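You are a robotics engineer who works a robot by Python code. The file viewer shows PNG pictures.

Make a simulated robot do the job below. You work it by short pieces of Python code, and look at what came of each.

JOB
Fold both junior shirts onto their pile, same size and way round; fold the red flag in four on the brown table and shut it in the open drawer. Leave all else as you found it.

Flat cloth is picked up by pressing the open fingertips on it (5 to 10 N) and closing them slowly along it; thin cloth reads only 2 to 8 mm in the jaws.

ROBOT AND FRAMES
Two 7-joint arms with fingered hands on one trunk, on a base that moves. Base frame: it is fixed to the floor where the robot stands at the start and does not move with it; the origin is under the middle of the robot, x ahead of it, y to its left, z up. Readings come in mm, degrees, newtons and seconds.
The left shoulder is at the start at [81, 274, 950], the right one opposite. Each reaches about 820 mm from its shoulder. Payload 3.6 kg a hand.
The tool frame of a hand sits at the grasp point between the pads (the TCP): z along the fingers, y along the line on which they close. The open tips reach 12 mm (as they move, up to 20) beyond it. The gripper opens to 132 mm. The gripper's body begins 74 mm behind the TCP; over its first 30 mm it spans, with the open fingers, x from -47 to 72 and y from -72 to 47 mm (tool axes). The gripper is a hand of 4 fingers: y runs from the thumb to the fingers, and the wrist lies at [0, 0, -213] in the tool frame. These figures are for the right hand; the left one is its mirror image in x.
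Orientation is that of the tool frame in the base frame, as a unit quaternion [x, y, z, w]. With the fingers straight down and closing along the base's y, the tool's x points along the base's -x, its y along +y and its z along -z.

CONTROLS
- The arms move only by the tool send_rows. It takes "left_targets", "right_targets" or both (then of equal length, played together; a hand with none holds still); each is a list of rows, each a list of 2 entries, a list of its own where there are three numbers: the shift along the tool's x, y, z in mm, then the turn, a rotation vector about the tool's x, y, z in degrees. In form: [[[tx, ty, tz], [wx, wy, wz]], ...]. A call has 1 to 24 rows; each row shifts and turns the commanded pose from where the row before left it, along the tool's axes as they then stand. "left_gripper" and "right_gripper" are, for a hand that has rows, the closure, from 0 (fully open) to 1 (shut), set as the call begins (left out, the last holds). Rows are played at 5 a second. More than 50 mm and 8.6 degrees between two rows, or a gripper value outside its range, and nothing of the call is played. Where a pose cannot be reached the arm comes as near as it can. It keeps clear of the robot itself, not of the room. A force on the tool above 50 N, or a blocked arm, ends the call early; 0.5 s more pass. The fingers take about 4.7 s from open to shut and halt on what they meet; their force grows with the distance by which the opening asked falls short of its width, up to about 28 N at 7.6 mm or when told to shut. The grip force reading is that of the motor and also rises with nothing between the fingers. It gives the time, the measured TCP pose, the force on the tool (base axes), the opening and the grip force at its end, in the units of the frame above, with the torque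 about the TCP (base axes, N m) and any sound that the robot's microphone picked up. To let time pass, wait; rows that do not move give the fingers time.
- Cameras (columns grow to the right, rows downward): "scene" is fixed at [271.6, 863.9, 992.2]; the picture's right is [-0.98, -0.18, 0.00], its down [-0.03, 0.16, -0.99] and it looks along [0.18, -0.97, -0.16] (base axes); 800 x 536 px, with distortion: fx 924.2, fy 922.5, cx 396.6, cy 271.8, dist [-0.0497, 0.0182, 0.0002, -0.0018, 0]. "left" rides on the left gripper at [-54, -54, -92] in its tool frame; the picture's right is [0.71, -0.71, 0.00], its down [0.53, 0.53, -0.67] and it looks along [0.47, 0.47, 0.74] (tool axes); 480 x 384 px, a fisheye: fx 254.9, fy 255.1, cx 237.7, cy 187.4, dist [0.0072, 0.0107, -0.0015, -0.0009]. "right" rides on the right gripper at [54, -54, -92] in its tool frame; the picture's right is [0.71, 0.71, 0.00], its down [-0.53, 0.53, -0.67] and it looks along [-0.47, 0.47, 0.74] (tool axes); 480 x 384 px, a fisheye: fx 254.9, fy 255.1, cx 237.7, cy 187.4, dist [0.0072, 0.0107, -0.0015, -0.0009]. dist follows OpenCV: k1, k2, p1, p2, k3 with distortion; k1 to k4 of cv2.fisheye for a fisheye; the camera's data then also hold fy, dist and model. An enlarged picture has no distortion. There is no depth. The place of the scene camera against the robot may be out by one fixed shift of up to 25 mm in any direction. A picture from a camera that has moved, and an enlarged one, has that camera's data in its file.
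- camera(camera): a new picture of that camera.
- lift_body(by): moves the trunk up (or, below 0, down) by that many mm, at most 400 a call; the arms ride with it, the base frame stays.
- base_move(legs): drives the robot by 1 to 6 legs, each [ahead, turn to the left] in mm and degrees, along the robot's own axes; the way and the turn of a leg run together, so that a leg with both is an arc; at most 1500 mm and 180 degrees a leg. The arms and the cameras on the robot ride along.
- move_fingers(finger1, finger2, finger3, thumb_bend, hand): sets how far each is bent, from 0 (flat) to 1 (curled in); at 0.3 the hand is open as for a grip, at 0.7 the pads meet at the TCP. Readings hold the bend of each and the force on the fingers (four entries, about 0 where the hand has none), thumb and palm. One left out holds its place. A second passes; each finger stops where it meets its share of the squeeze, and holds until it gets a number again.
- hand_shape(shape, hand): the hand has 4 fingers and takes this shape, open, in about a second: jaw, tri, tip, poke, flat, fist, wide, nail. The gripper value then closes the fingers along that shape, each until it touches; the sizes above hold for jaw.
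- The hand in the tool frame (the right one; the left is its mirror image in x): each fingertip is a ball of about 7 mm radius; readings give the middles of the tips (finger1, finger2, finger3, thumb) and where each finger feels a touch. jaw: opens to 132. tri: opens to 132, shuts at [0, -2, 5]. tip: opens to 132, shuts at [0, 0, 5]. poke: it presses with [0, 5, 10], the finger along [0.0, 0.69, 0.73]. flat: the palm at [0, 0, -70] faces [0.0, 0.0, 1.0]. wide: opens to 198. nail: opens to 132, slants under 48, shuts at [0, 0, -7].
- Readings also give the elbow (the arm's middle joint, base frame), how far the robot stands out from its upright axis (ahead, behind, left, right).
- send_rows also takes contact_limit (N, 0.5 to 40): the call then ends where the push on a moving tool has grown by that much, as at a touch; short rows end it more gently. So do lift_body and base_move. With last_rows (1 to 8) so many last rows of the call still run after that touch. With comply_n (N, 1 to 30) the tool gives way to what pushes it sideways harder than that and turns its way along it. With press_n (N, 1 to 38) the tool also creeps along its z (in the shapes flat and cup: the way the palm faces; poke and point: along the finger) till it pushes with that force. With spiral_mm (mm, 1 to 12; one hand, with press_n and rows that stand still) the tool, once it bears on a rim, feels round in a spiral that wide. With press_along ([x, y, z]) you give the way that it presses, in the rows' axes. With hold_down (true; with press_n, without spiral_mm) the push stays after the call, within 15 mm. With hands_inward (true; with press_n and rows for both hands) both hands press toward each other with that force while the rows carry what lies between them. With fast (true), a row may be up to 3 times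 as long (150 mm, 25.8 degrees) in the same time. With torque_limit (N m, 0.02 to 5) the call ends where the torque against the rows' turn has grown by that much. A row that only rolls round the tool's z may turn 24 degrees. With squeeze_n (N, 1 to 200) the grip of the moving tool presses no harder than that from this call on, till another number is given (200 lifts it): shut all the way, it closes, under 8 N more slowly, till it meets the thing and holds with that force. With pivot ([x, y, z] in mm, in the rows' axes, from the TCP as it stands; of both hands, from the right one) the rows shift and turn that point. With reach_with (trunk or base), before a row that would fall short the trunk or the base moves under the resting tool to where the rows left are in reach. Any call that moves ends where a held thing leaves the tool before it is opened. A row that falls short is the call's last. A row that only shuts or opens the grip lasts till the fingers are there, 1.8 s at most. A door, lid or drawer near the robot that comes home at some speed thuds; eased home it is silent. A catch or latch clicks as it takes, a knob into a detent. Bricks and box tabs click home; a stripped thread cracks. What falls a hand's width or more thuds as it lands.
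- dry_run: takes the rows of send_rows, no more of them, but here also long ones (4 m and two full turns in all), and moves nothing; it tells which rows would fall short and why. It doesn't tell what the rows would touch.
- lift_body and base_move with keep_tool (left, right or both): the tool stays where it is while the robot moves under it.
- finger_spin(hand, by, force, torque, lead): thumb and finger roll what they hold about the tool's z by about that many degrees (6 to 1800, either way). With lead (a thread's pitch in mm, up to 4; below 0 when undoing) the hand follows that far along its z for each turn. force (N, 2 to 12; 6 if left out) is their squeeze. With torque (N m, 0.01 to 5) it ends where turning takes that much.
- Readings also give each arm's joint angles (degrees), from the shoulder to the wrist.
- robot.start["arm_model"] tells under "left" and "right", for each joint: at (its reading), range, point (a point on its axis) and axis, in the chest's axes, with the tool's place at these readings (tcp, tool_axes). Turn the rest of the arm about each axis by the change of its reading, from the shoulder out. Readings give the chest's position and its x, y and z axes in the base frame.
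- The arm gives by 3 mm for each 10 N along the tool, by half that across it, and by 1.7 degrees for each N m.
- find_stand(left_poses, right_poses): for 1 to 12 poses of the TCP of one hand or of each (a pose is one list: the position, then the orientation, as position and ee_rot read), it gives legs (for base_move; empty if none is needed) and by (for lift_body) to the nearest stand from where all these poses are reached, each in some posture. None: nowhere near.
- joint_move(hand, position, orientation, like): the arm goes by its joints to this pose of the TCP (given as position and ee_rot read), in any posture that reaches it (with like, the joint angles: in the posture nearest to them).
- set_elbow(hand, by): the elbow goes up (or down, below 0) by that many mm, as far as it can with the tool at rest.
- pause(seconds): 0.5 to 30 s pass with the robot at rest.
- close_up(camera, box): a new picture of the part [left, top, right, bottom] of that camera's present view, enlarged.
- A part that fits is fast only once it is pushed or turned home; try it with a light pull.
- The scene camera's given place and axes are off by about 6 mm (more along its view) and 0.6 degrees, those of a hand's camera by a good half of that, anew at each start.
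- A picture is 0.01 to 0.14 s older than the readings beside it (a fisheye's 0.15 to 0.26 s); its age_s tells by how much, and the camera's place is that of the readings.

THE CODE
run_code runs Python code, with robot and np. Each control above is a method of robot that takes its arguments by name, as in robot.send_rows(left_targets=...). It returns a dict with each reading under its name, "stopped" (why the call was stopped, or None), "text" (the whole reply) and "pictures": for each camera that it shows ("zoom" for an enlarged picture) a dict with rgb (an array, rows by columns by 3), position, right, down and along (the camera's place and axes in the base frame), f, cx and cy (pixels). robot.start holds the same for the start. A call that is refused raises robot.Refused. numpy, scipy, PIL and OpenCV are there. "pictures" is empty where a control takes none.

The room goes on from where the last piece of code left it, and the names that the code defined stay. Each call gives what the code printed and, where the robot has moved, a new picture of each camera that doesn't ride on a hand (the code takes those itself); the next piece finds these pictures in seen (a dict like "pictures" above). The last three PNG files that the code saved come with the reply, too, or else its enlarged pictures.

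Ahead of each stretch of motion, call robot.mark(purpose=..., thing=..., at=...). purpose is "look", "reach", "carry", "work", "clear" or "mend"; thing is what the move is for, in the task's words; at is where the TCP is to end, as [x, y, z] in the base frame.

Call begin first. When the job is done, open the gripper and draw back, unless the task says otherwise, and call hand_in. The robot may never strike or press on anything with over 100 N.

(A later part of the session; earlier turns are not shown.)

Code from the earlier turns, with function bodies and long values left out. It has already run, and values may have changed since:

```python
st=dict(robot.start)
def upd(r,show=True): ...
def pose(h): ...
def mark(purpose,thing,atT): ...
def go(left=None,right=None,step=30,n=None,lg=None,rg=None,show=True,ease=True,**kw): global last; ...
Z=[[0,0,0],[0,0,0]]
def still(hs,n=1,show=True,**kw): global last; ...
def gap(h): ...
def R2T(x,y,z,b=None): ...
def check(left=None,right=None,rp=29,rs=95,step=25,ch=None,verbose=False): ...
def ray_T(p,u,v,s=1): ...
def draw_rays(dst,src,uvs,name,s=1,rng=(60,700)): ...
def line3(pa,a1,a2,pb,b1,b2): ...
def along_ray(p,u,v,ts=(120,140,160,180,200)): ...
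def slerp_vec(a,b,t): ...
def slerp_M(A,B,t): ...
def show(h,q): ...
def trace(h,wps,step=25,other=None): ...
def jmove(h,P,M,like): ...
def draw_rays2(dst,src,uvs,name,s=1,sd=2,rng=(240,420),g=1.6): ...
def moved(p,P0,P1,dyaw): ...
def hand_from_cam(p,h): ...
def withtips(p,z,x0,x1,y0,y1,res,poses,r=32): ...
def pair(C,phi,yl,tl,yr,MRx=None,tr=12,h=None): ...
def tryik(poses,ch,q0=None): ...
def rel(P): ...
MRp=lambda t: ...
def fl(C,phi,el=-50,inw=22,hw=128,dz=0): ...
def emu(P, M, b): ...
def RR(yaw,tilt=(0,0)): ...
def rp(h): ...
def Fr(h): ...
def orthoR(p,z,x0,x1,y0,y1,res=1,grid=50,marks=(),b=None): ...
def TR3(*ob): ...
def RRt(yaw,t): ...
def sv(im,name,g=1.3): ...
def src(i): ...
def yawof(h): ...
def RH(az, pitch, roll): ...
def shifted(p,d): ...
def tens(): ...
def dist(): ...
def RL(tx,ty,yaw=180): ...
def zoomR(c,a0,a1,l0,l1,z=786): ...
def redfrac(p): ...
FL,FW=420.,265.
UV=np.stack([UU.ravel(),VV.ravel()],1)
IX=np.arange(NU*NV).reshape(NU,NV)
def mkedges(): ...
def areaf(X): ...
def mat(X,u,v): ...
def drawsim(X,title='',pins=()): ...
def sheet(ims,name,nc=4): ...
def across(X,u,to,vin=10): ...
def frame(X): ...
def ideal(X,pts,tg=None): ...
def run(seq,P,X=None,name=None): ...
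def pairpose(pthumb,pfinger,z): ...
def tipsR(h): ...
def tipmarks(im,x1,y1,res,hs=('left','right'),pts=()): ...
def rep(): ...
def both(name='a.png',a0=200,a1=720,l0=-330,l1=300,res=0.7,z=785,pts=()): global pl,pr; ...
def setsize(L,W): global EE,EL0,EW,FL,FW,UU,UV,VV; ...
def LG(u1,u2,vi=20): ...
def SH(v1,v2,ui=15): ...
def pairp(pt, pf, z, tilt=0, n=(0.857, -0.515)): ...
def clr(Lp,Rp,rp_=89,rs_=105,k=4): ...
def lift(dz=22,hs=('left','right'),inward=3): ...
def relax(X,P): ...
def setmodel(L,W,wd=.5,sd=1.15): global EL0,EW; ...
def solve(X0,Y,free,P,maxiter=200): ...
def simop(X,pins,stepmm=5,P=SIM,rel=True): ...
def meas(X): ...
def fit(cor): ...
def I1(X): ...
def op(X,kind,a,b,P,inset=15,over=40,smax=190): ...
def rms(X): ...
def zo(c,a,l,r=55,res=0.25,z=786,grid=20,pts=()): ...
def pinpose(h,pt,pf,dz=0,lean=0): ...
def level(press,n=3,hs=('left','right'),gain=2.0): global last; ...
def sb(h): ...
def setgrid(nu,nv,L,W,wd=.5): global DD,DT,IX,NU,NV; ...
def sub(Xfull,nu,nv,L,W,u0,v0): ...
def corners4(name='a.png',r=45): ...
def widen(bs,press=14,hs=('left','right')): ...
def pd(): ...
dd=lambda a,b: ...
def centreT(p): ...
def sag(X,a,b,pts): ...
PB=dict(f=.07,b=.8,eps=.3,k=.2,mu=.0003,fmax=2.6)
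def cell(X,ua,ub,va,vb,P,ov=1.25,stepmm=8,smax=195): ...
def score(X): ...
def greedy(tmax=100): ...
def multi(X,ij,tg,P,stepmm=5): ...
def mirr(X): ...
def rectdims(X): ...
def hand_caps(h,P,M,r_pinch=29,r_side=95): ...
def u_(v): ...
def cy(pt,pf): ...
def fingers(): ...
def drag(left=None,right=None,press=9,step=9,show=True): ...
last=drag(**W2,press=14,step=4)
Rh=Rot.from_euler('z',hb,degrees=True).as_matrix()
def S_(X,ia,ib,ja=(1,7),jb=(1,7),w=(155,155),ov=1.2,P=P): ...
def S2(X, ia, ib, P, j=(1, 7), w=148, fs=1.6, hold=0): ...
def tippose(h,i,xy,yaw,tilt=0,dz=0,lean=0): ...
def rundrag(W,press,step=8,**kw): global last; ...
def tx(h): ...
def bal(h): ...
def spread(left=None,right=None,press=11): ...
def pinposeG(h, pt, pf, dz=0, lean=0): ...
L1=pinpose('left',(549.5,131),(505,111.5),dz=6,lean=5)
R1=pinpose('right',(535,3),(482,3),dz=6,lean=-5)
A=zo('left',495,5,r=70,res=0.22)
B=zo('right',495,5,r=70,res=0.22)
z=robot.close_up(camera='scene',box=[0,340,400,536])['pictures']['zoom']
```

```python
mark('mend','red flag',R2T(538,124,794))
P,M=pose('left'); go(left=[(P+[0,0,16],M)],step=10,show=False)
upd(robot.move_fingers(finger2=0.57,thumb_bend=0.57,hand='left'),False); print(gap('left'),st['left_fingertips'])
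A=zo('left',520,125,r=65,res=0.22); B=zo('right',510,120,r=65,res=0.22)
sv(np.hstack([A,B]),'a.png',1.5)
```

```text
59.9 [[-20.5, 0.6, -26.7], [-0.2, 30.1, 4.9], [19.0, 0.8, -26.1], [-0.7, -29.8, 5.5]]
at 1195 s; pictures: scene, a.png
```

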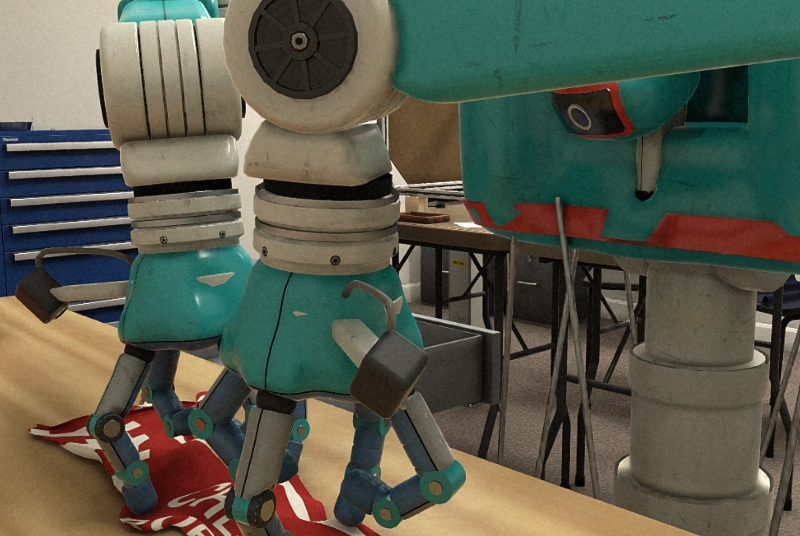

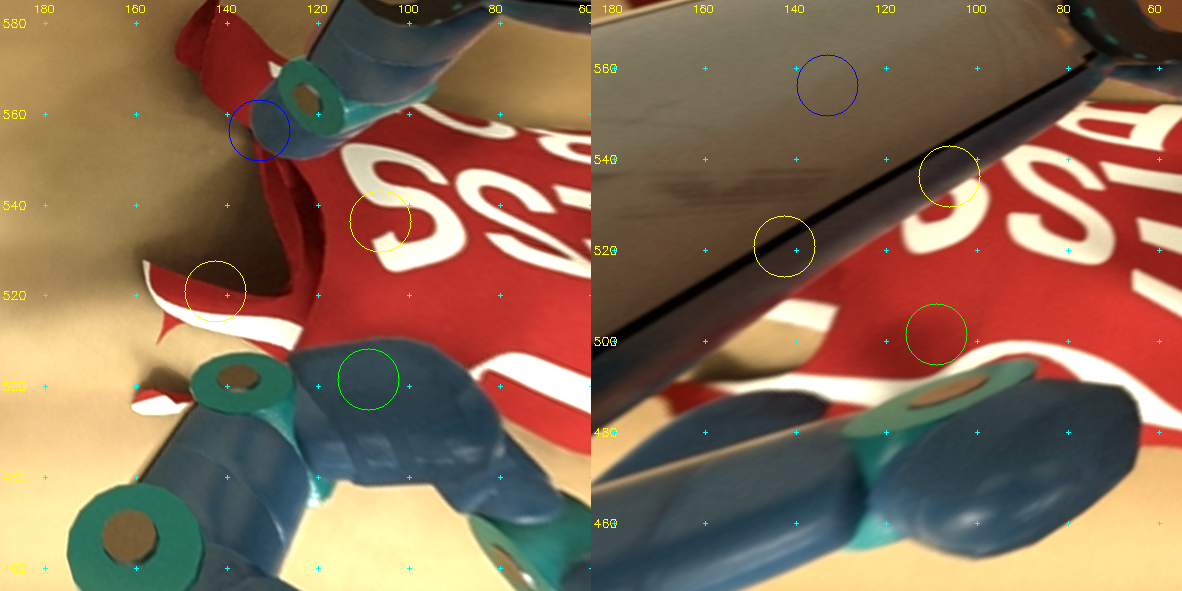

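```python
L1=pinpose('left',(566,135),(510.5,112.5),dz=4,lean=4)
c=check(left=[L1],**fingers())
go(left=[L1],step=10,show=False)
mark('work','red flag',R2T(510,178,794))
def lev(press,gain=3.0,tol=1.6,nmax=3):
    for k in range(nmax):
        level(press,2,gain=gain); b=[bal(h) for h in('left','right')]
        if all(abs(x['finger']-x['thumb'])<2*tol for x in b): break
    print(k+1,' | '.join(sb(h) for h in('left','right')))
still(['left','right'],3,show=False,press_n=10); lev(12); rep()
```

```text
n 1 hands (27.6, 'sideA', 'sideB', 0) arms (64.2, 'fore', 'wrist', 0) ik err 0.0 q end {'left': [77, 34, -74, 75, -98, 78, 78], 'right': [85, 17, -82, 63, -89, 74, 62]}
3 left N11.0 f5.2 t5.8 gap 57 bend [0.76, 0.57, 0.77, 0.56] | right N15.6 f14.7 t0.9 gap 94 bend [0.77, 0.45, 0.76, 0.47]
None d 120.3 tens (-1.0, -3.6)
  left [538.2 122.  793.6] yaw 202.1 F [-1.   1.6 11. ] tq [-0.07 -0.06  0.01] [0.0, 0.0, 0.1, 0.0, 0.0, 0.0] [0.76, 0.57, 0.77, 0.56] [[529.0, 142.3, 818.8], [512.9, 111.2, 789.6], [543.7, 105.7, 821.0], [565.8, 133.5, 788.4]]
  right [508.7   5.4 796.8] yaw 180.5 F [-2.3 -2.7 15.6] tq [-0.    0.68  0.09] [0.0, 16.1, 0.0, 0.0, 0.0, 0.1] [0.77, 0.45, 0.76, 0.47] [[508.9, -16.5, 821.6], [461.0, 5.7, 791.1], [508.5, 21.2, 825.4], [554.5, 5.7, 792.2]]
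at 1199 s; pictures: scene
```

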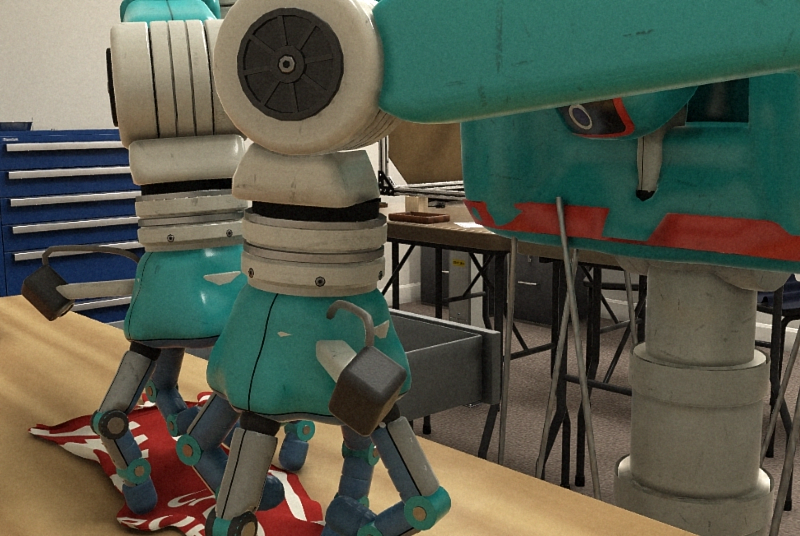

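```python
level(11,3,gain=0.9); print(sb('left'),'|',sb('right'))
if abs(bal('right')['finger']-bal('right')['thumb'])>4: level(11,3,gain=0.9); print(sb('left'),'|',sb('right'))
rep()
A=zo('left',505,5,r=70,res=0.22); B=zo('right',505,5,r=70,res=0.22)
sv(np.hstack([A,B]),'b.png',1.5)
z=robot.close_up(camera='scene',box=[0,340,400,536])['pictures']['zoom']; sv(z['rgb'],'c.png',1.3)
```

```text
left N11.8 f5.3 t6.5 gap 59 bend [0.76, 0.57, 0.77, 0.56] | right N9.1 f4.2 t4.9 gap 86 bend [0.77, 0.49, 0.76, 0.47]
None d 119.3 tens (-1.1, -0.4)
  left [538.5 122.  793.6] yaw 202.1 F [-1.8  1.8 11.8] tq [-0.07 -0.06  0.02] [0.1, 0.0, 0.1, 0.1, 0.0, 0.0] [0.76, 0.57, 0.77, 0.56] [[529.3, 142.4, 818.8], [511.2, 110.5, 789.6], [543.9, 105.8, 821.0], [566.0, 133.5, 788.3]]
  right [511.1   5.9 795.7] yaw 180.1 F [ 0.7 -0.4  9.1] tq [ 0.05 -0.03  0.  ] [0.1, 6.2, 0.1, 0.0, 0.1, 0.1] [0.77, 0.49, 0.76, 0.47] [[510.9, -15.8, 820.5], [468.4, 6.7, 791.7], [510.7, 21.9, 824.2], [554.2, 5.8, 791.8]]
at 1201 s; pictures: scene, b.png, c.png
```

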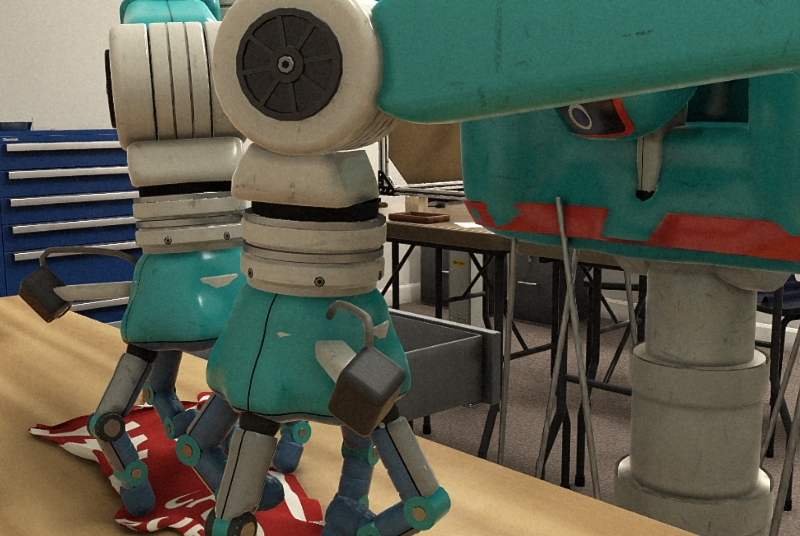

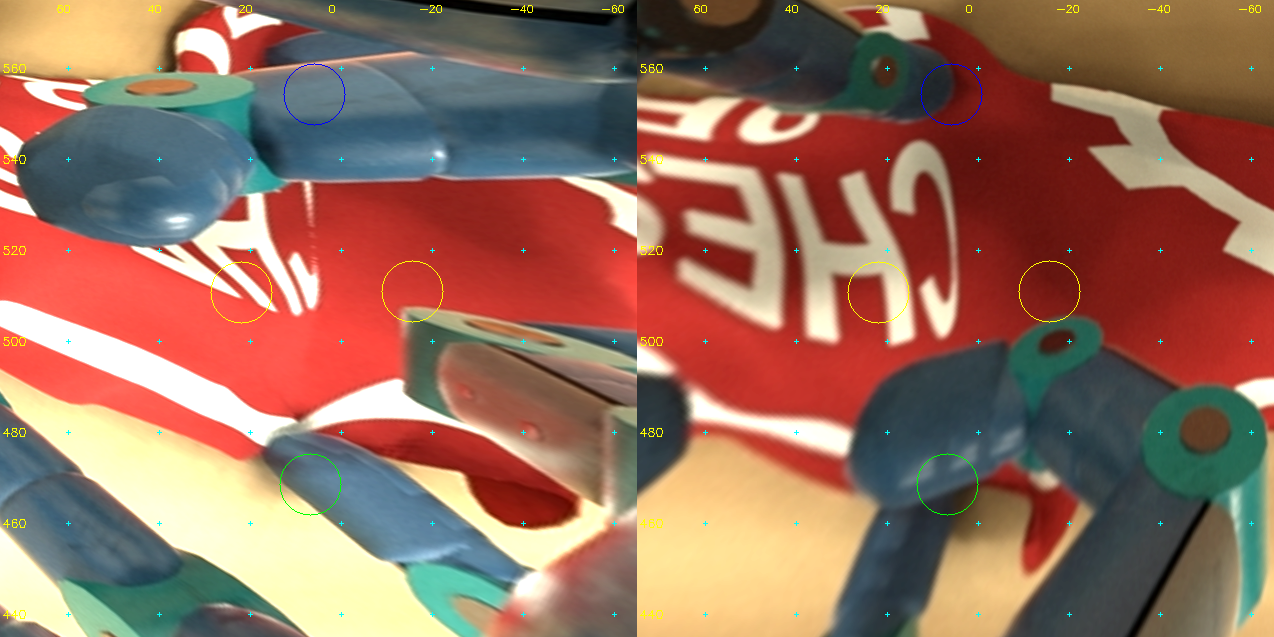

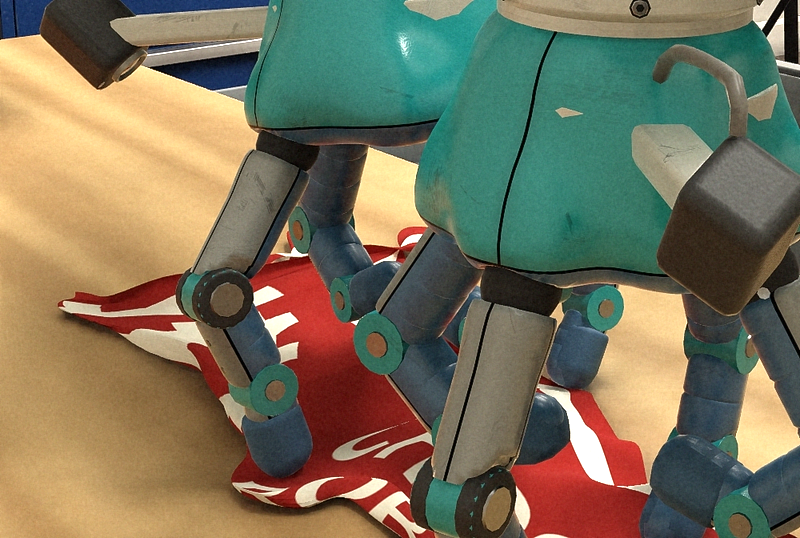

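```python
mark('mend','red flag',R2T(520,5,795))
P,M=pose('right'); go(right=[(P+[0,0,15],M)],step=10,show=False)
upd(robot.move_fingers(finger2=0.55,thumb_bend=0.55,hand='right'),False); print(gap('right'),st['right_fingertips'])
A=zo('left',515,5,r=70,res=0.22); B=zo('right',515,5,r=70,res=0.22)
sv(np.hstack([A,B]),'b.png',1.4)
```

```text
63.8 [[19.3, 0.1, -26.8], [0.3, 31.5, 5.5], [-18.6, 0.2, -26.9], [-0.3, -32.3, 4.3]]
at 1203 s; pictures: scene, b.png
```

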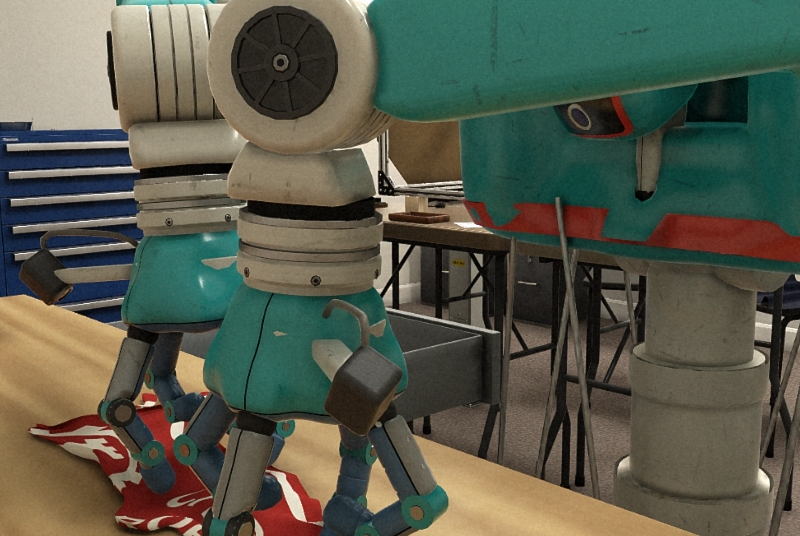

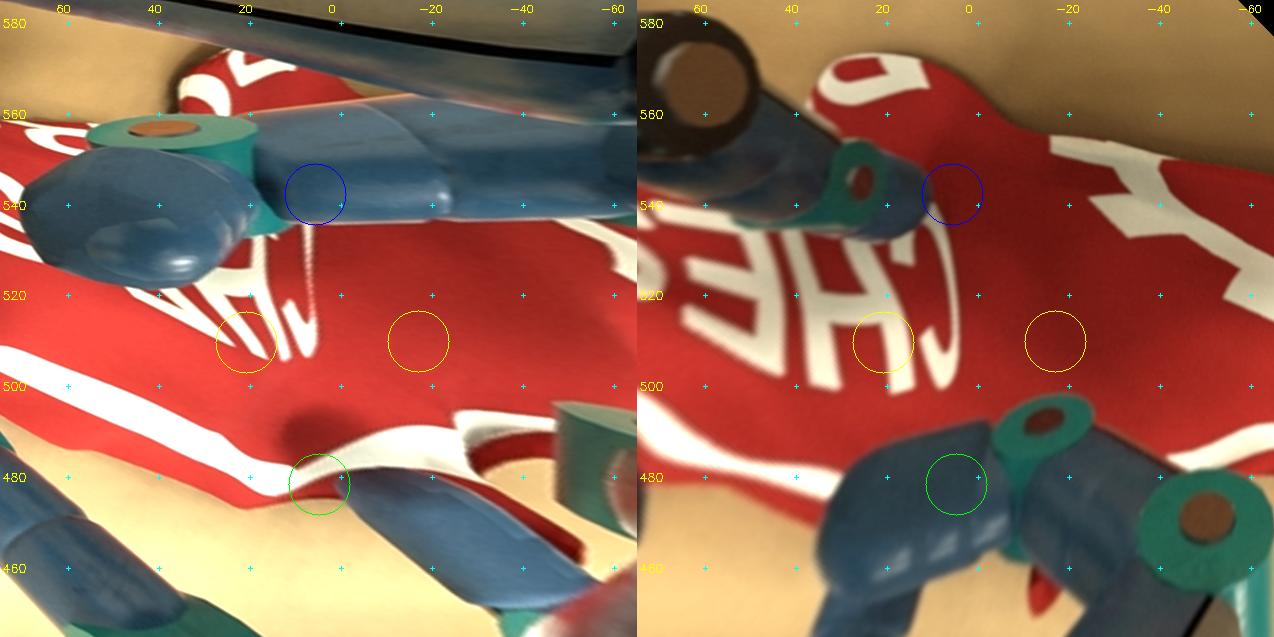

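```python
R1=pinpose('right',(556.5,7),(492.5,7),dz=5,lean=-5)
c=check(right=[R1],**fingers())
go(right=[R1],step=10,show=False)
mark('work','red flag',R2T(515,178,794))
still(['left','right'],3,show=False,press_n=10); level(11,3,gain=1.2); print(sb('left'),'|',sb('right'))
def creep(h,bf,bt,press=11,gain=1.3):
    upd(robot.move_fingers(finger2=bf,thumb_bend=bt,hand=h),False); s=sb(h); level(press,3,gain=gain); print(s,' => ',sb(h)); return bal(h)
for b in (0.54,0.515):
    x=creep('left',b,b)
    if min(x['finger'],x['thumb'])<2.5: break
rep()
A=zo('left',525,120,r=70,res=0.22); B=zo('right',515,110,r=70,res=0.22)
sv(np.hstack([A,B]),'a.png',1.5)
```

```text
n 1 hands (14.9, 'sideA', 'sideB', 0) arms (58.6, 'fore', 'wrist', 0) ik err 0.0 q end {'left': [77, 34, -74, 74, -98, 78, 78], 'right': [86, 14, -81, 57, -88, 75, 59]}
left N10.3 f5.0 t5.3 gap 59 bend [0.76, 0.57, 0.77, 0.56] | right N11.3 f1.6 t9.7 gap 63 bend [0.77, 0.55, 0.76, 0.54]
left N8.4 f6.7 t1.7 gap 60 bend [0.76, 0.57, 0.77, 0.41]  =>  left N10.1 f7.4 t2.7 gap 58 bend [0.76, 0.57, 0.77, 0.55]
left N10.9 f8.6 t2.3 gap 63 bend [0.76, 0.57, 0.77, 0.52]  =>  left N11.2 f8.4 t2.8 gap 63 bend [0.76, 0.57, 0.77, 0.52]
None d 115.9 tens (-2.0, -3.2)
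  left [539.9 121.8 792.1] yaw 202.1 F [ 0.3  2.4 11.2] tq [-0.13  0.1  -0.02] [0.0, 0.0, 0.0, 0.0, 0.1, 0.1] [0.76, 0.57, 0.77, 0.52] [[530.9, 142.3, 817.2], [512.8, 110.4, 789.5], [545.5, 105.6, 819.5], [570.9, 133.9, 789.1]]
  right [524.    7.  796.3] yaw 180.0 F [-1.  -2.7 10.7] tq [ 0.02 -0.06 -0.01] [0.1, 0.1, 0.0, 0.0, 0.0, 0.0] [0.77, 0.55, 0.76, 0.54] [[523.9, -14.6, 821.3], [493.2, 7.8, 791.3], [523.9, 23.1, 824.8], [554.9, 7.8, 791.1]]
at 1209 s; pictures: scene, a.png
```

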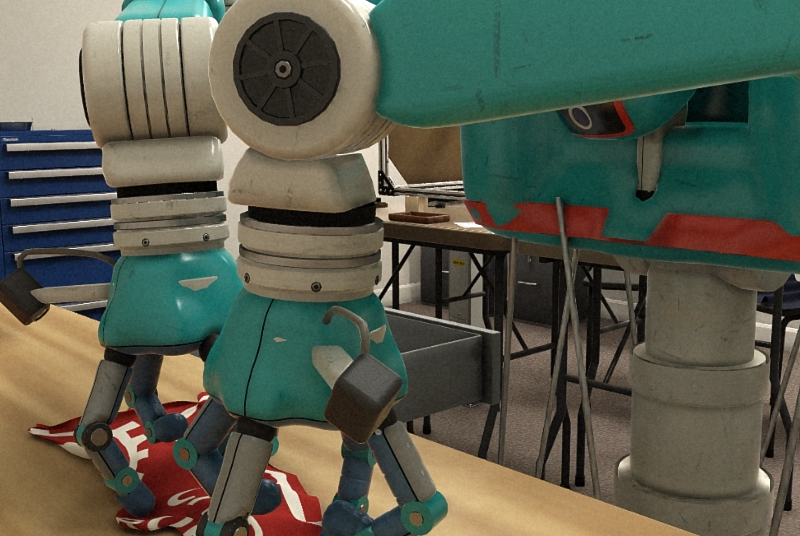

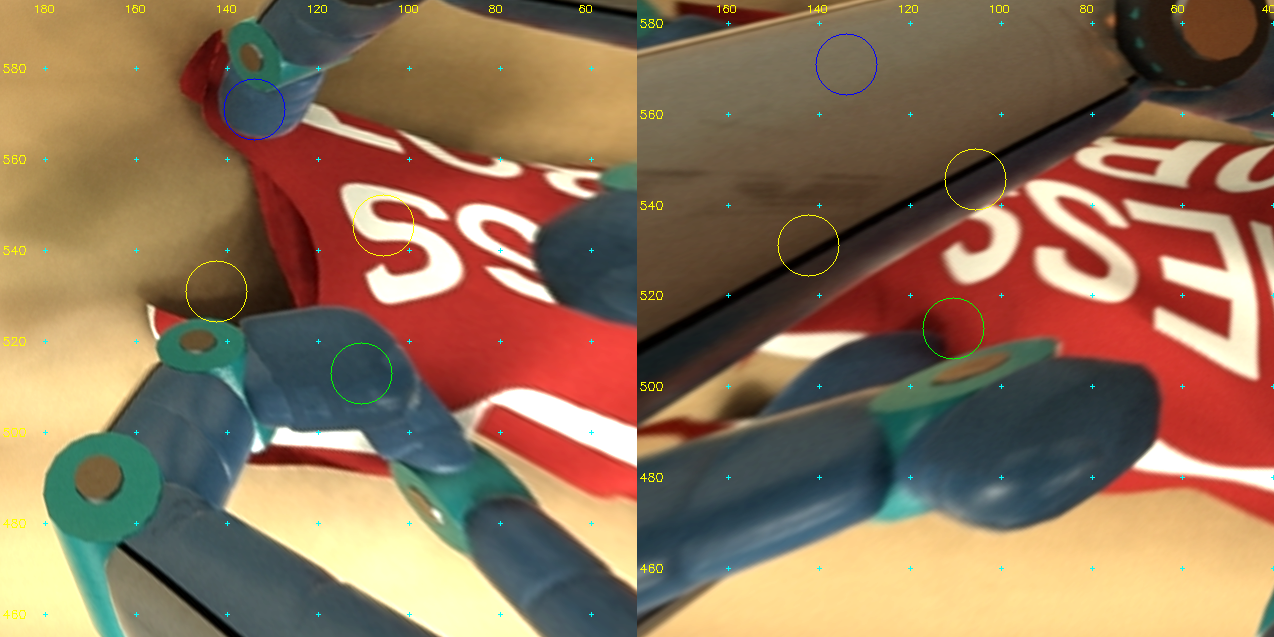

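```python
def slide(h,d,press=11,gain=1.3,n=3,dyaw=0):
    global last
    rows={}
    for g in('left','right'):
        P,M=pose(g); a=float(np.clip((gain if g==h else 0.8)*tx(g),-1.5,1.5)); rr=[]
        v=M.T@(Rh@np.array([d[0],d[1],0.]))/n if g==h else np.zeros(3)
        for i in range(n): rr.append([v.tolist(),[a if i==0 else 0,0,(-dyaw/n if g==h else 0)]])
        rows[g+'_targets']=rr+[Z]
    last=upd(robot.send_rows(**rows,press_n=press),False)
    T=tipsR(h); print(last['stopped'],sb(h),'thumb',T[3][:2],'finger',T[1][:2],'tens',tens(),'| other',sb('right' if h=='left' else 'left')[:30]); return bal(h)
x=slide('left',(-5,8),gain=2.0)
if min(x['finger'],x['thumb'])>3:
    upd(robot.move_fingers(finger2=0.48,thumb_bend=0.50,hand='left'),False); print(sb('left')); x=slide('left',(-6,8))
A=zo('left',525,135,r=70,res=0.22); B=zo('right',515,120,r=70,res=0.22)
sv(np.hstack([A,B]),'a.png',1.5)
```

```text
None left N10.5 f6.5 t4.0 gap 66 bend [0.76, 0.56, 0.77, 0.52] thumb [566.6 139.8] finger [505.7 114.7] tens (1.5, -2.1) | other right N10.8 f5.2 t5.6 gap 60 b
left N12.7 f8.3 t4.4 gap 68 bend [0.76, 0.54, 0.77, 0.51]
None left N12.5 f5.0 t7.5 gap 72 bend [0.76, 0.52, 0.77, 0.51] thumb [562.5 147.2] finger [496.1 120. ] tens (2.9, -1.4) | other right N10.2 f8.2 t2.0 gap 58 b
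at 1213 s; pictures: scene, a.png
```

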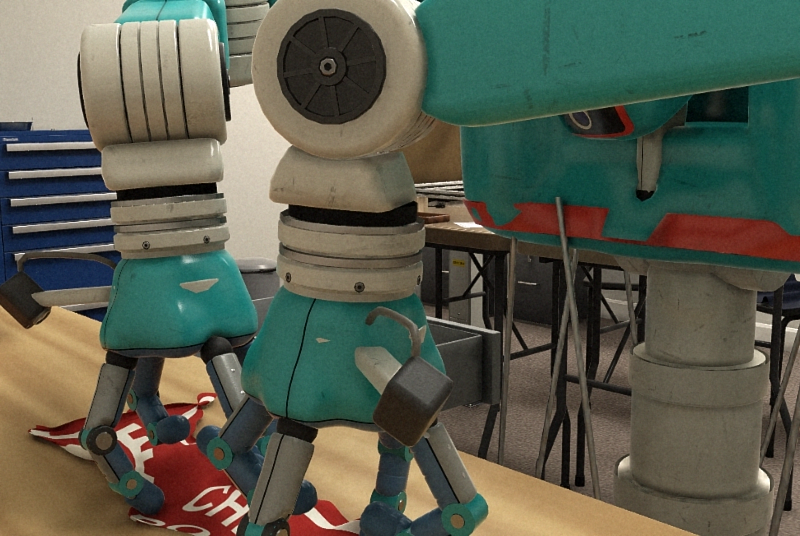

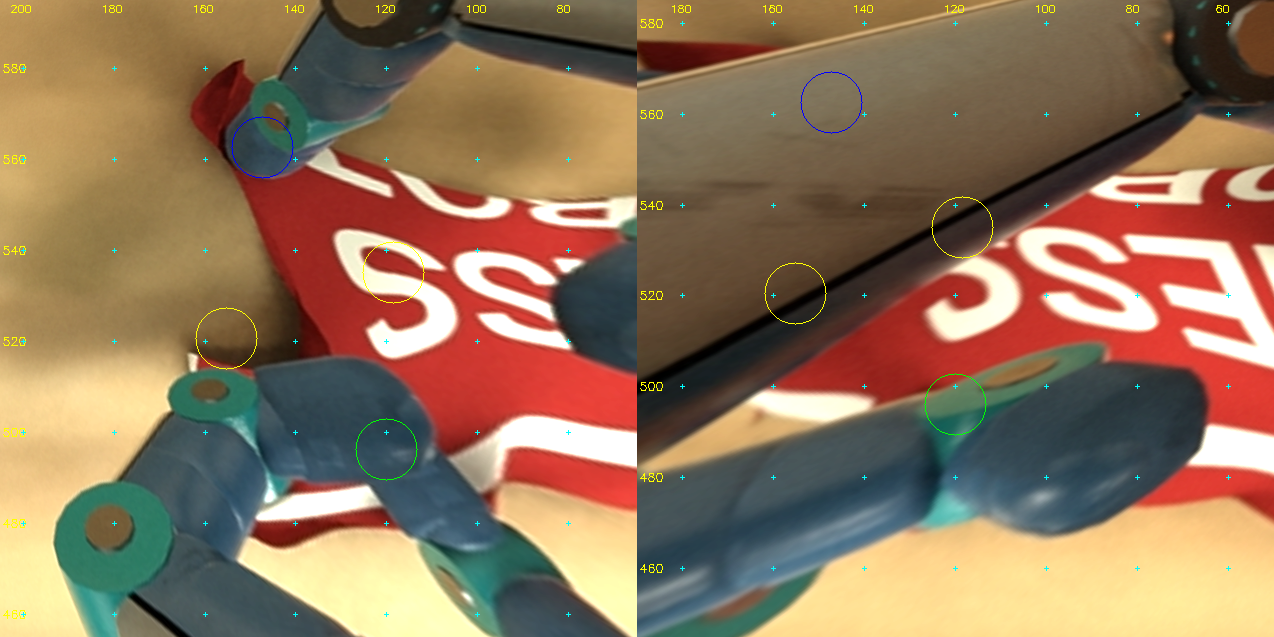

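```python
for bf,bt,d in ((0.44,0.47,(-4,9)),(0.41,0.44,(-3,9))):
    upd(robot.move_fingers(finger2=bf,thumb_bend=bt,hand='left'),False); print(sb('left')); x=slide('left',d,press=12)
    if min(x['finger'],x['thumb'])<3: break
both('b.png',a0=400,a1=620,l0=-200,l1=240,res=0.5)
A=zo('left',520,150,r=70,res=0.22); B=zo('right',510,135,r=70,res=0.22)
sv(np.hstack([A,B]),'a.png',1.5)
```

```text
left N13.2 f7.5 t5.7 gap 76 bend [0.76, 0.51, 0.77, 0.49]
None left N11.9 f7.0 t4.9 gap 81 bend [0.76, 0.49, 0.77, 0.48] thumb [563.5 157.9] finger [488.2 127.2] tens (3.2, -1.1) | other right N11.1 f7.9 t3.2 gap 58 b
left N13.6 f7.6 t6.0 gap 87 bend [0.76, 0.48, 0.77, 0.47]
None left N13.1 f7.4 t5.7 gap 90 bend [0.76, 0.46, 0.77, 0.47] thumb [564.1 168. ] finger [480.7 133.7] tens (3.8, -1.0) | other right N12.5 f8.9 t3.6 gap 58 b
at 1217 s; pictures: scene, b.png, a.png
```

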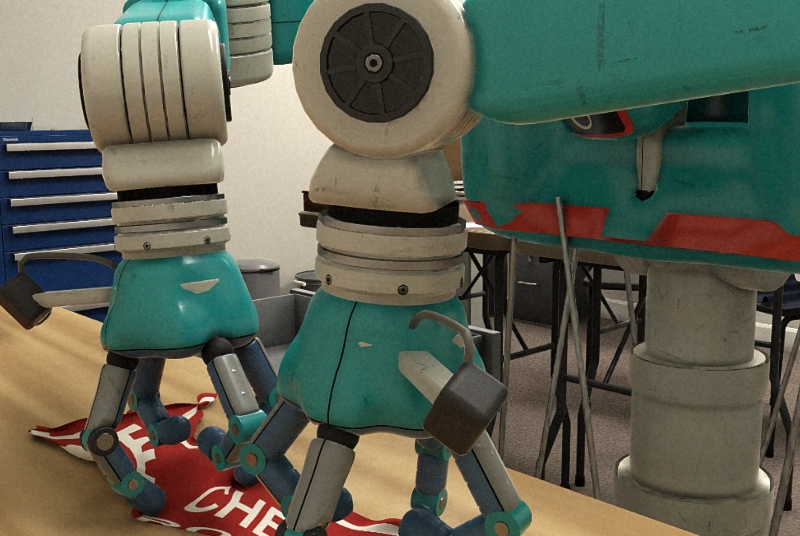

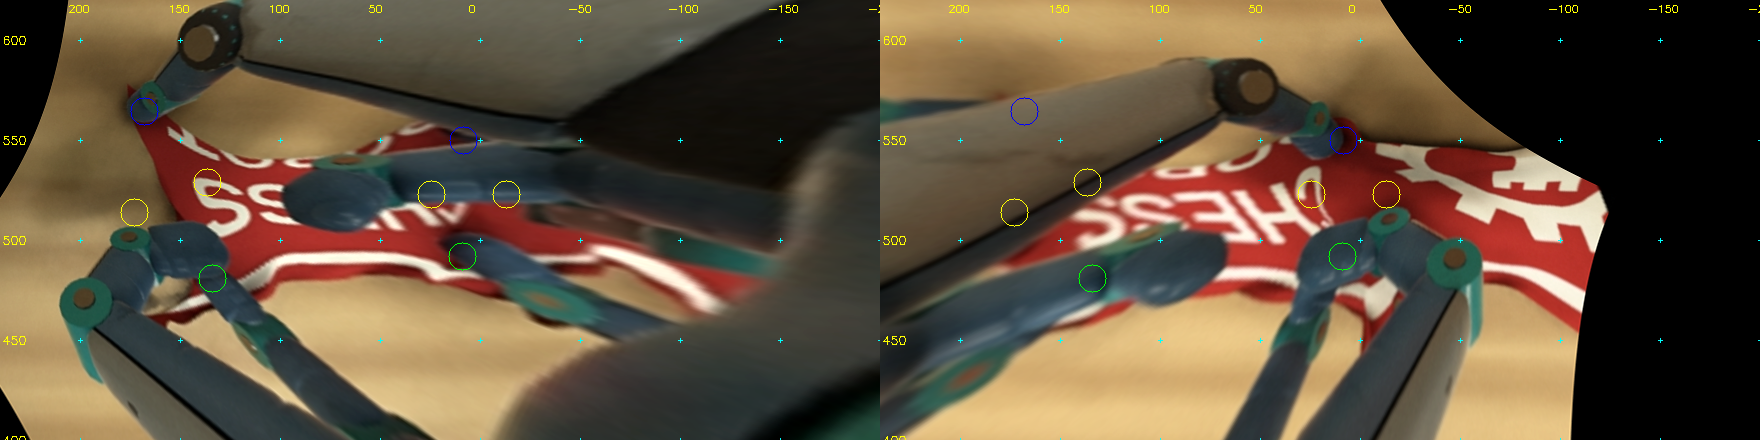

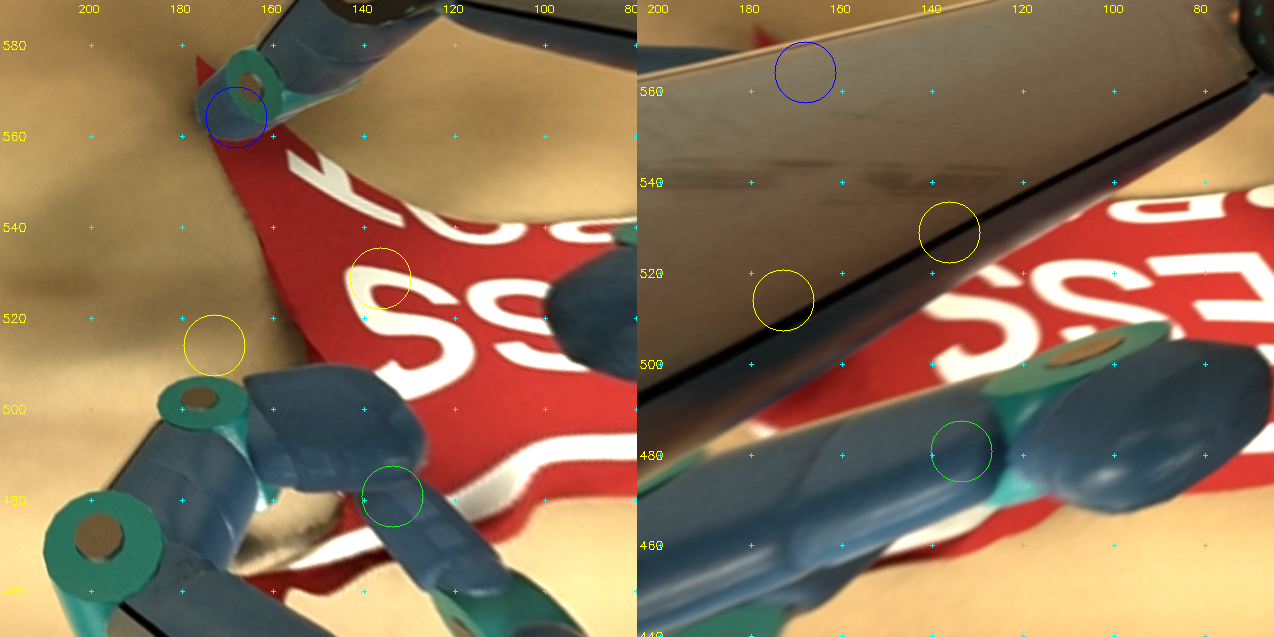

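```python
upd(robot.move_fingers(finger2=0.37,thumb_bend=0.43,hand='left'),False); print(sb('left')); x=slide('left',(-6,12),press=12,dyaw=-9,n=4)
both('b.png',a0=400,a1=620,l0=-200,l1=240,res=0.5)
A=zo('left',515,160,r=70,res=0.22); B=zo('right',505,145,r=70,res=0.22)
sv(np.hstack([A,B]),'a.png',1.5)
```

```text
left N13.7 f5.1 t8.6 gap 115 bend [0.76, 0.38, 0.77, 0.43]
None left N9.8 f9.1 t0.7 gap 117 bend [0.76, 0.36, 0.77, 0.44] thumb [569.5 177.6] finger [455.5 150.8] tens (3.5, -0.7) | other right N12.7 f9.1 t3.6 gap 58 b
at 1220 s; pictures: scene, b.png, a.png
```

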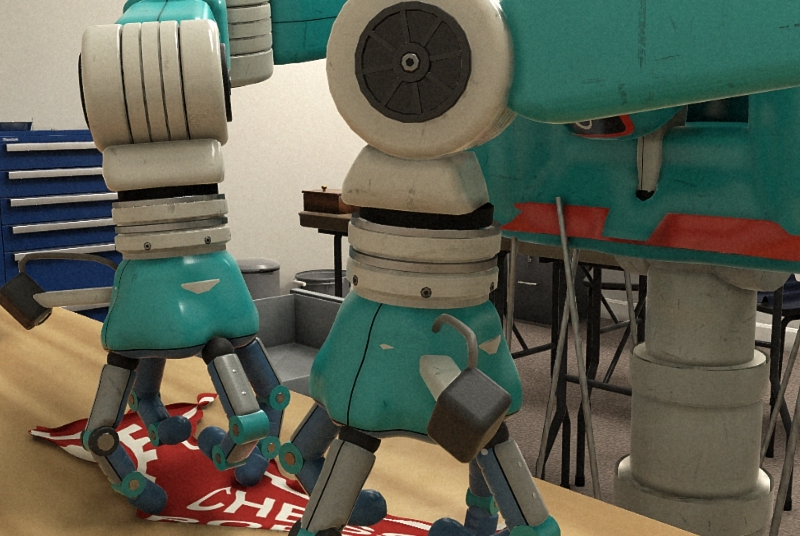

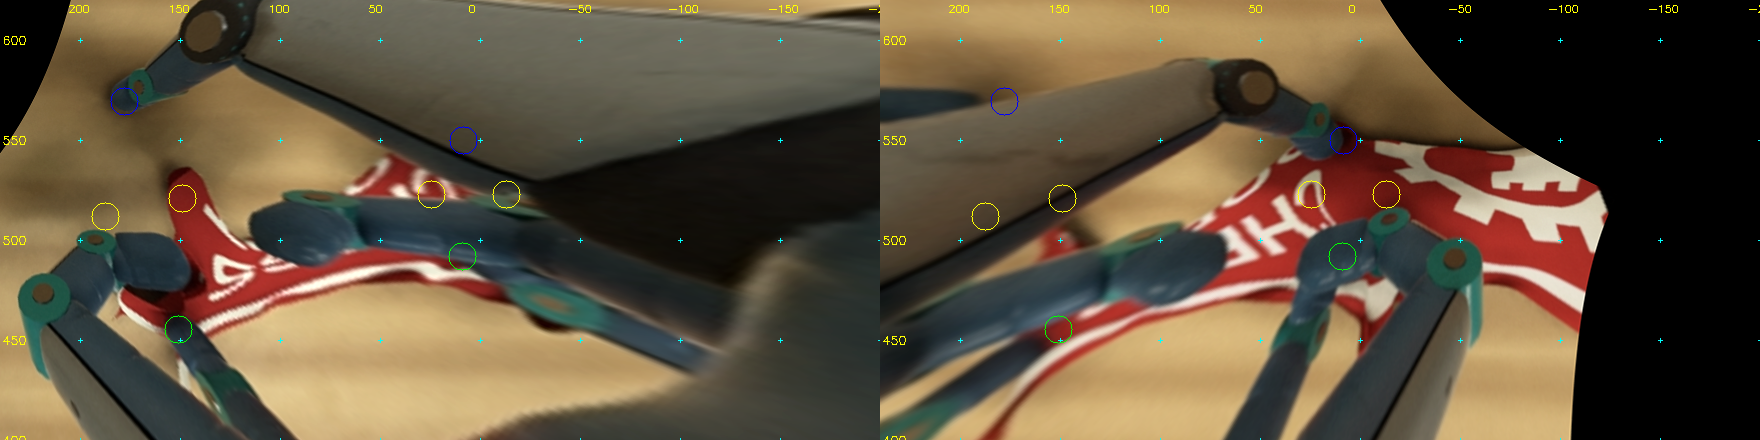

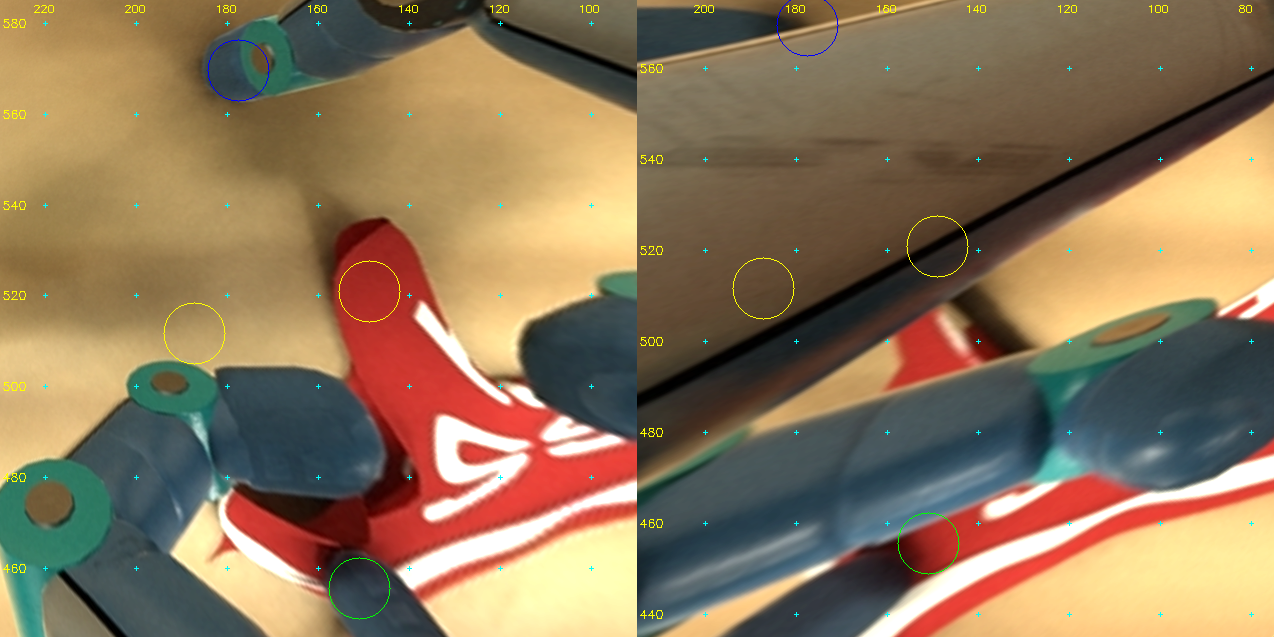

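```python
mark('mend','red flag',R2T(500,150,850))
x=slide('left',(2,-6),press=9,n=2)
P,M=pose('left'); go(left=[(P+Rh@np.array([0,-2,18]),M),(R2T(495,160,862),RR(190))],step=20,show=False); rep()
both('b.png',a0=380,a1=600,l0=-200,l1=240,res=0.5)
A=zo('left',485,115,r=95,res=0.25); B=zo('right',485,115,r=95,res=0.25)
sv(np.hstack([A,B]),'a.png',1.4)
```

```text
None left N12.0 f-1.2 t13.2 gap 113 bend [0.76, 0.36, 0.77, 0.44] thumb [567.  173.8] finger [456.8 147.3] tens (-1.8, 1.0) | other right N7.9 f4.5 t3.4 gap 58 be
None d 165.6 tens (-0.5, 4.2)
  left [496.1 159.8 856.7] yaw 189.7 F [-0.4  0.2  0.7] tq [-0.02 -0.08  0.02] [0.0, 0.0, 0.0, 0.0, 0.0, 0.1] [0.76, 0.37, 0.77, 0.44] [[492.3, 180.0, 883.4], [435.4, 149.1, 851.8], [498.8, 141.1, 882.9], [547.3, 168.4, 850.7]]
  right [523.1   8.5 794.9] yaw 180.3 F [-2.1  0.3  9.6] tq [ 0.05  0.13 -0.03] [0.1, 0.0, 0.0, 0.1, 0.0, 0.1] [0.77, 0.56, 0.76, 0.56] [[523.7, -13.0, 819.9], [492.5, 8.8, 792.4], [523.5, 24.7, 823.3], [550.3, 8.3, 791.3]]
at 1224 s; pictures: scene, b.png, a.png
```

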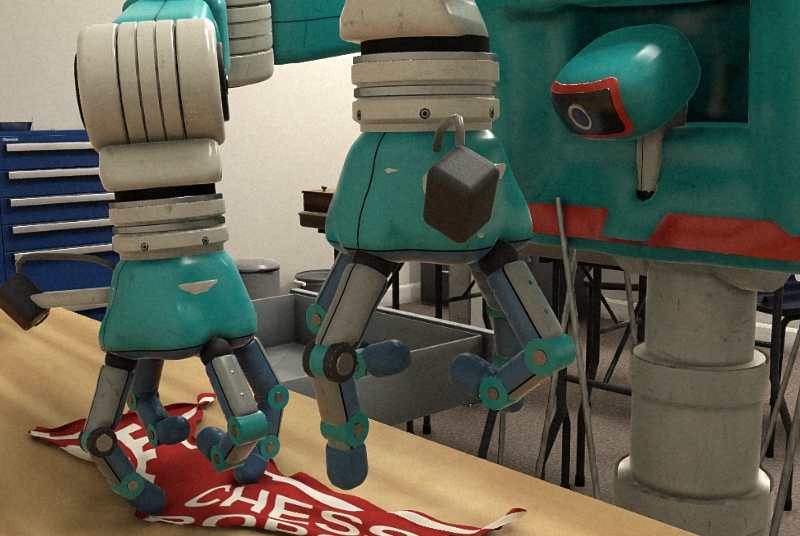

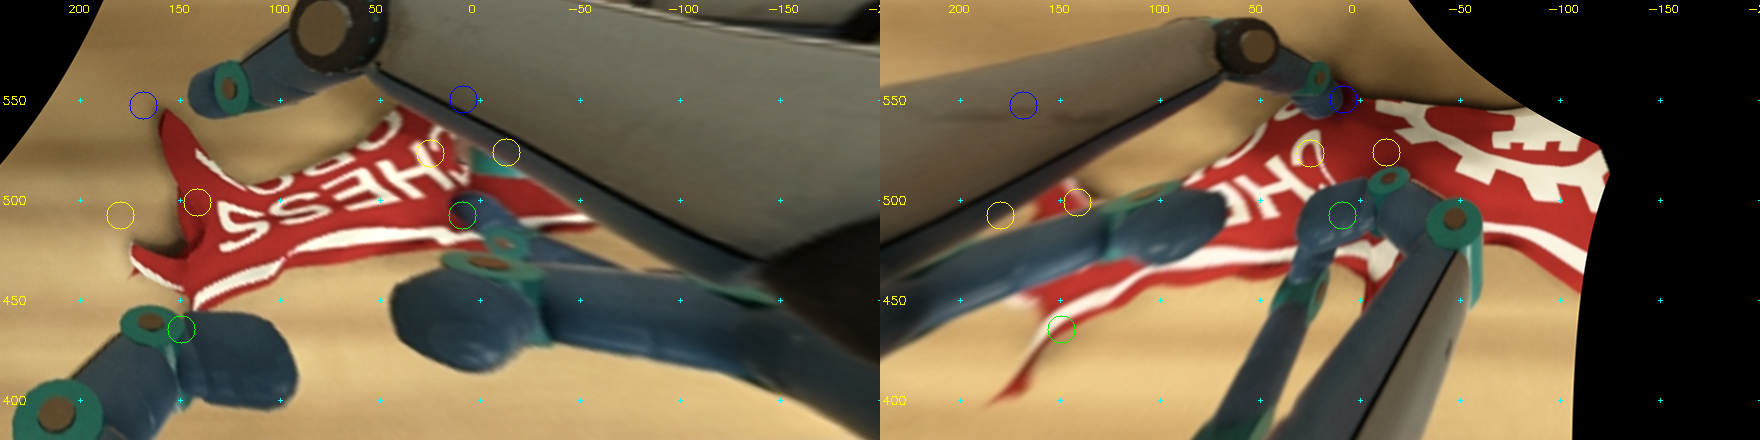

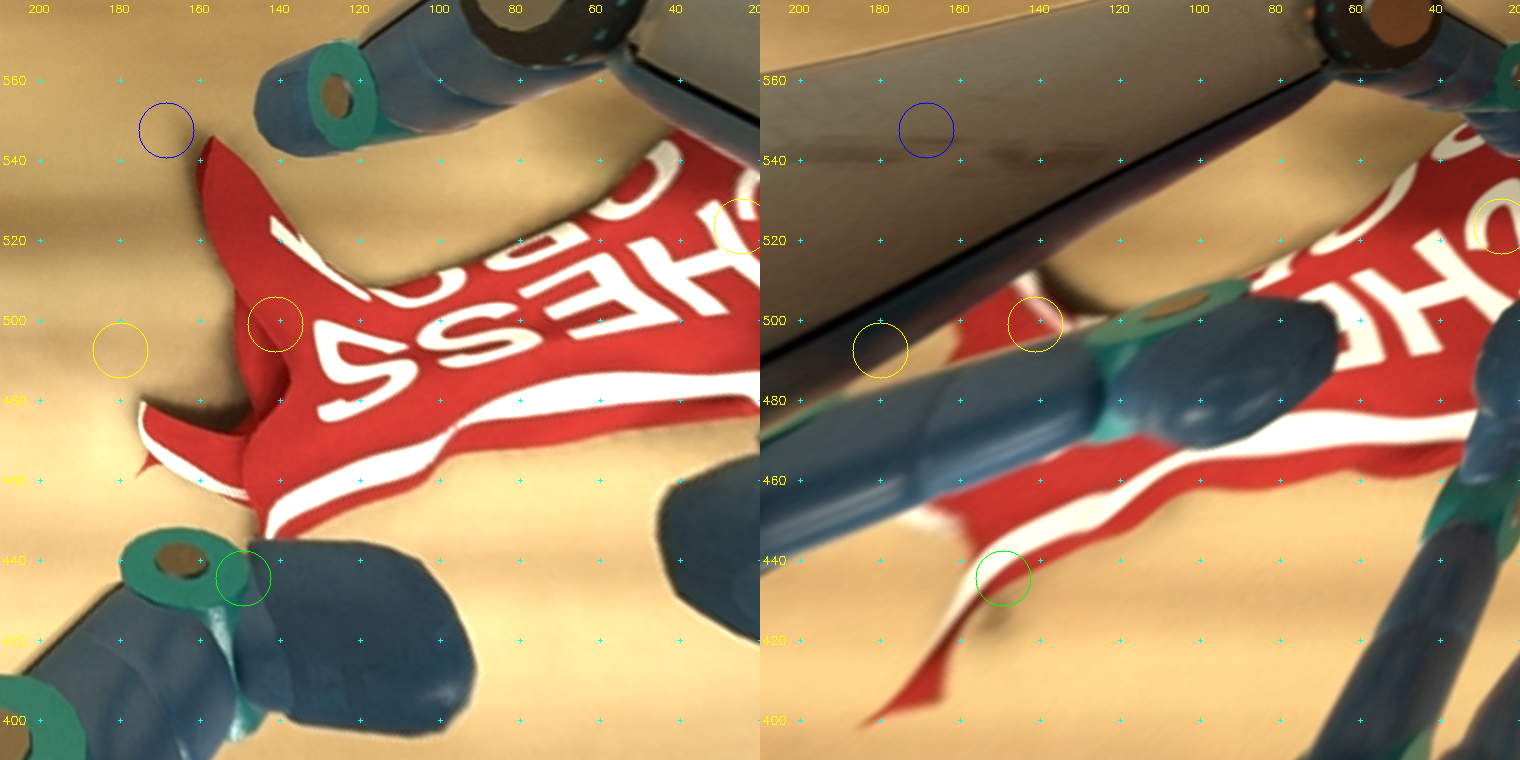

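```python
setgrid(11,8,225,150); print(UV.min(0),UV.max(0),FL,FW)
u0,v0=UV.min(0)
corQ=[((0,0),(560,0)),((25,0),(563,20)),((60,0),(540,50)),((100,0),(522,75)),((140,0),(510,105)),((175,0),(518,133)),((225,0),(545,157)),
      ((0,150),(475,0)),((30,150),(477,22)),((90,150),(470,70)),((130,150),(465,100)),((170,150),(450,130)),((225,150),(405,165)),
      ((225,50),(510,153)),((225,100),(470,148)),((100,65),(505,70)),((185,65),(487,120)),((0,75),(518,0))]
XQ=fit([((a[0]+u0,a[1]+v0),b) for a,b in corQ]); print(areaf(XQ))
def runpins(X,ij,T,P=PB,step=5,ease=True):
    ii=[IX[i,j] for i,j in ij]; X=X.copy(); p=X[ii].copy(); T=np.array(T,float); free=np.ones(len(X),bool); free[ii]=False
    n=max(2,int(np.ceil(np.linalg.norm(T-p,axis=1).max()/step)))
    for it in range(n):
        Y=X.copy(); Y[ii]+=(T-p)/n; X,g=solve(X,Y,free,P,120); F=np.linalg.norm(g[ii],axis=1)
        if F.max()>P['fmax']: break
    q=X[ii].copy(); X,_=solve(X,X.copy(),np.ones(len(X),bool),P,150); return X,F.round(1),list(zip(p,q))
def lines(X,A,B,d,P=PB):
    a=X[[IX[i,j] for i,j in A]]; b=X[[IX[i,j] for i,j in B]]; e=b.mean(0)-a.mean(0); e/=np.linalg.norm(e)
    return runpins(X,A+B,np.r_[a-e*d/2,b+e*d/2],P)
def dq(X,t,pins=()): return drawsim(X+[-40,-130],t,[(s+[-40,-130],e+[-40,-130]) for s,e in pins])
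ims=[dq(XQ,'now')]
seqs={'2x2':[([(1,1),(9,1)],[(1,6),(9,6)],80),([(1,1),(1,6)],[(9,1),(9,6)],70)],
      '2x2in':[([(3,1),(7,1)],[(3,6),(7,6)],80),([(1,1),(1,6)],[(9,1),(9,6)],110)],
      '3x3':[([(1,1),(5,1),(9,1)],[(1,6),(5,6),(9,6)],80),([(1,1),(1,4),(1,6)],[(9,1),(9,4),(9,6)],70),([(1,1),(5,1),(9,1)],[(1,6),(5,6),(9,6)],40)]}
for k,sq in seqs.items():
    X=XQ
    for A,B,d in sq:
        X,F,pp=lines(X,A,B,d); print(k,round(areaf(X),2),F); ims.append(dq(X,k,pp))
sheet(ims,'a.png')
```

```text
[0. 0.] [225. 150.] 225.0 150.0
0.31189016613464765
2x2 0.28 [2.  2.4 1.5 2.8]
2x2 0.38 [2.8 2.  1.9 2.7]
2x2in 0.28 [1.8 1.1 1.4 1.4]
2x2in 0.26 [1.7 1.6 1.4 2. ]
3x3 0.35 [2.2 0.6 3.3 1.8 0.8 3.5]
3x3 0.42 [3.1 0.6 1.8 1.9 1.  2.7]
3x3 0.46 [3.4 0.8 2.3 2.4 1.  3.2]
at 1224 s; pictures: a.png
```

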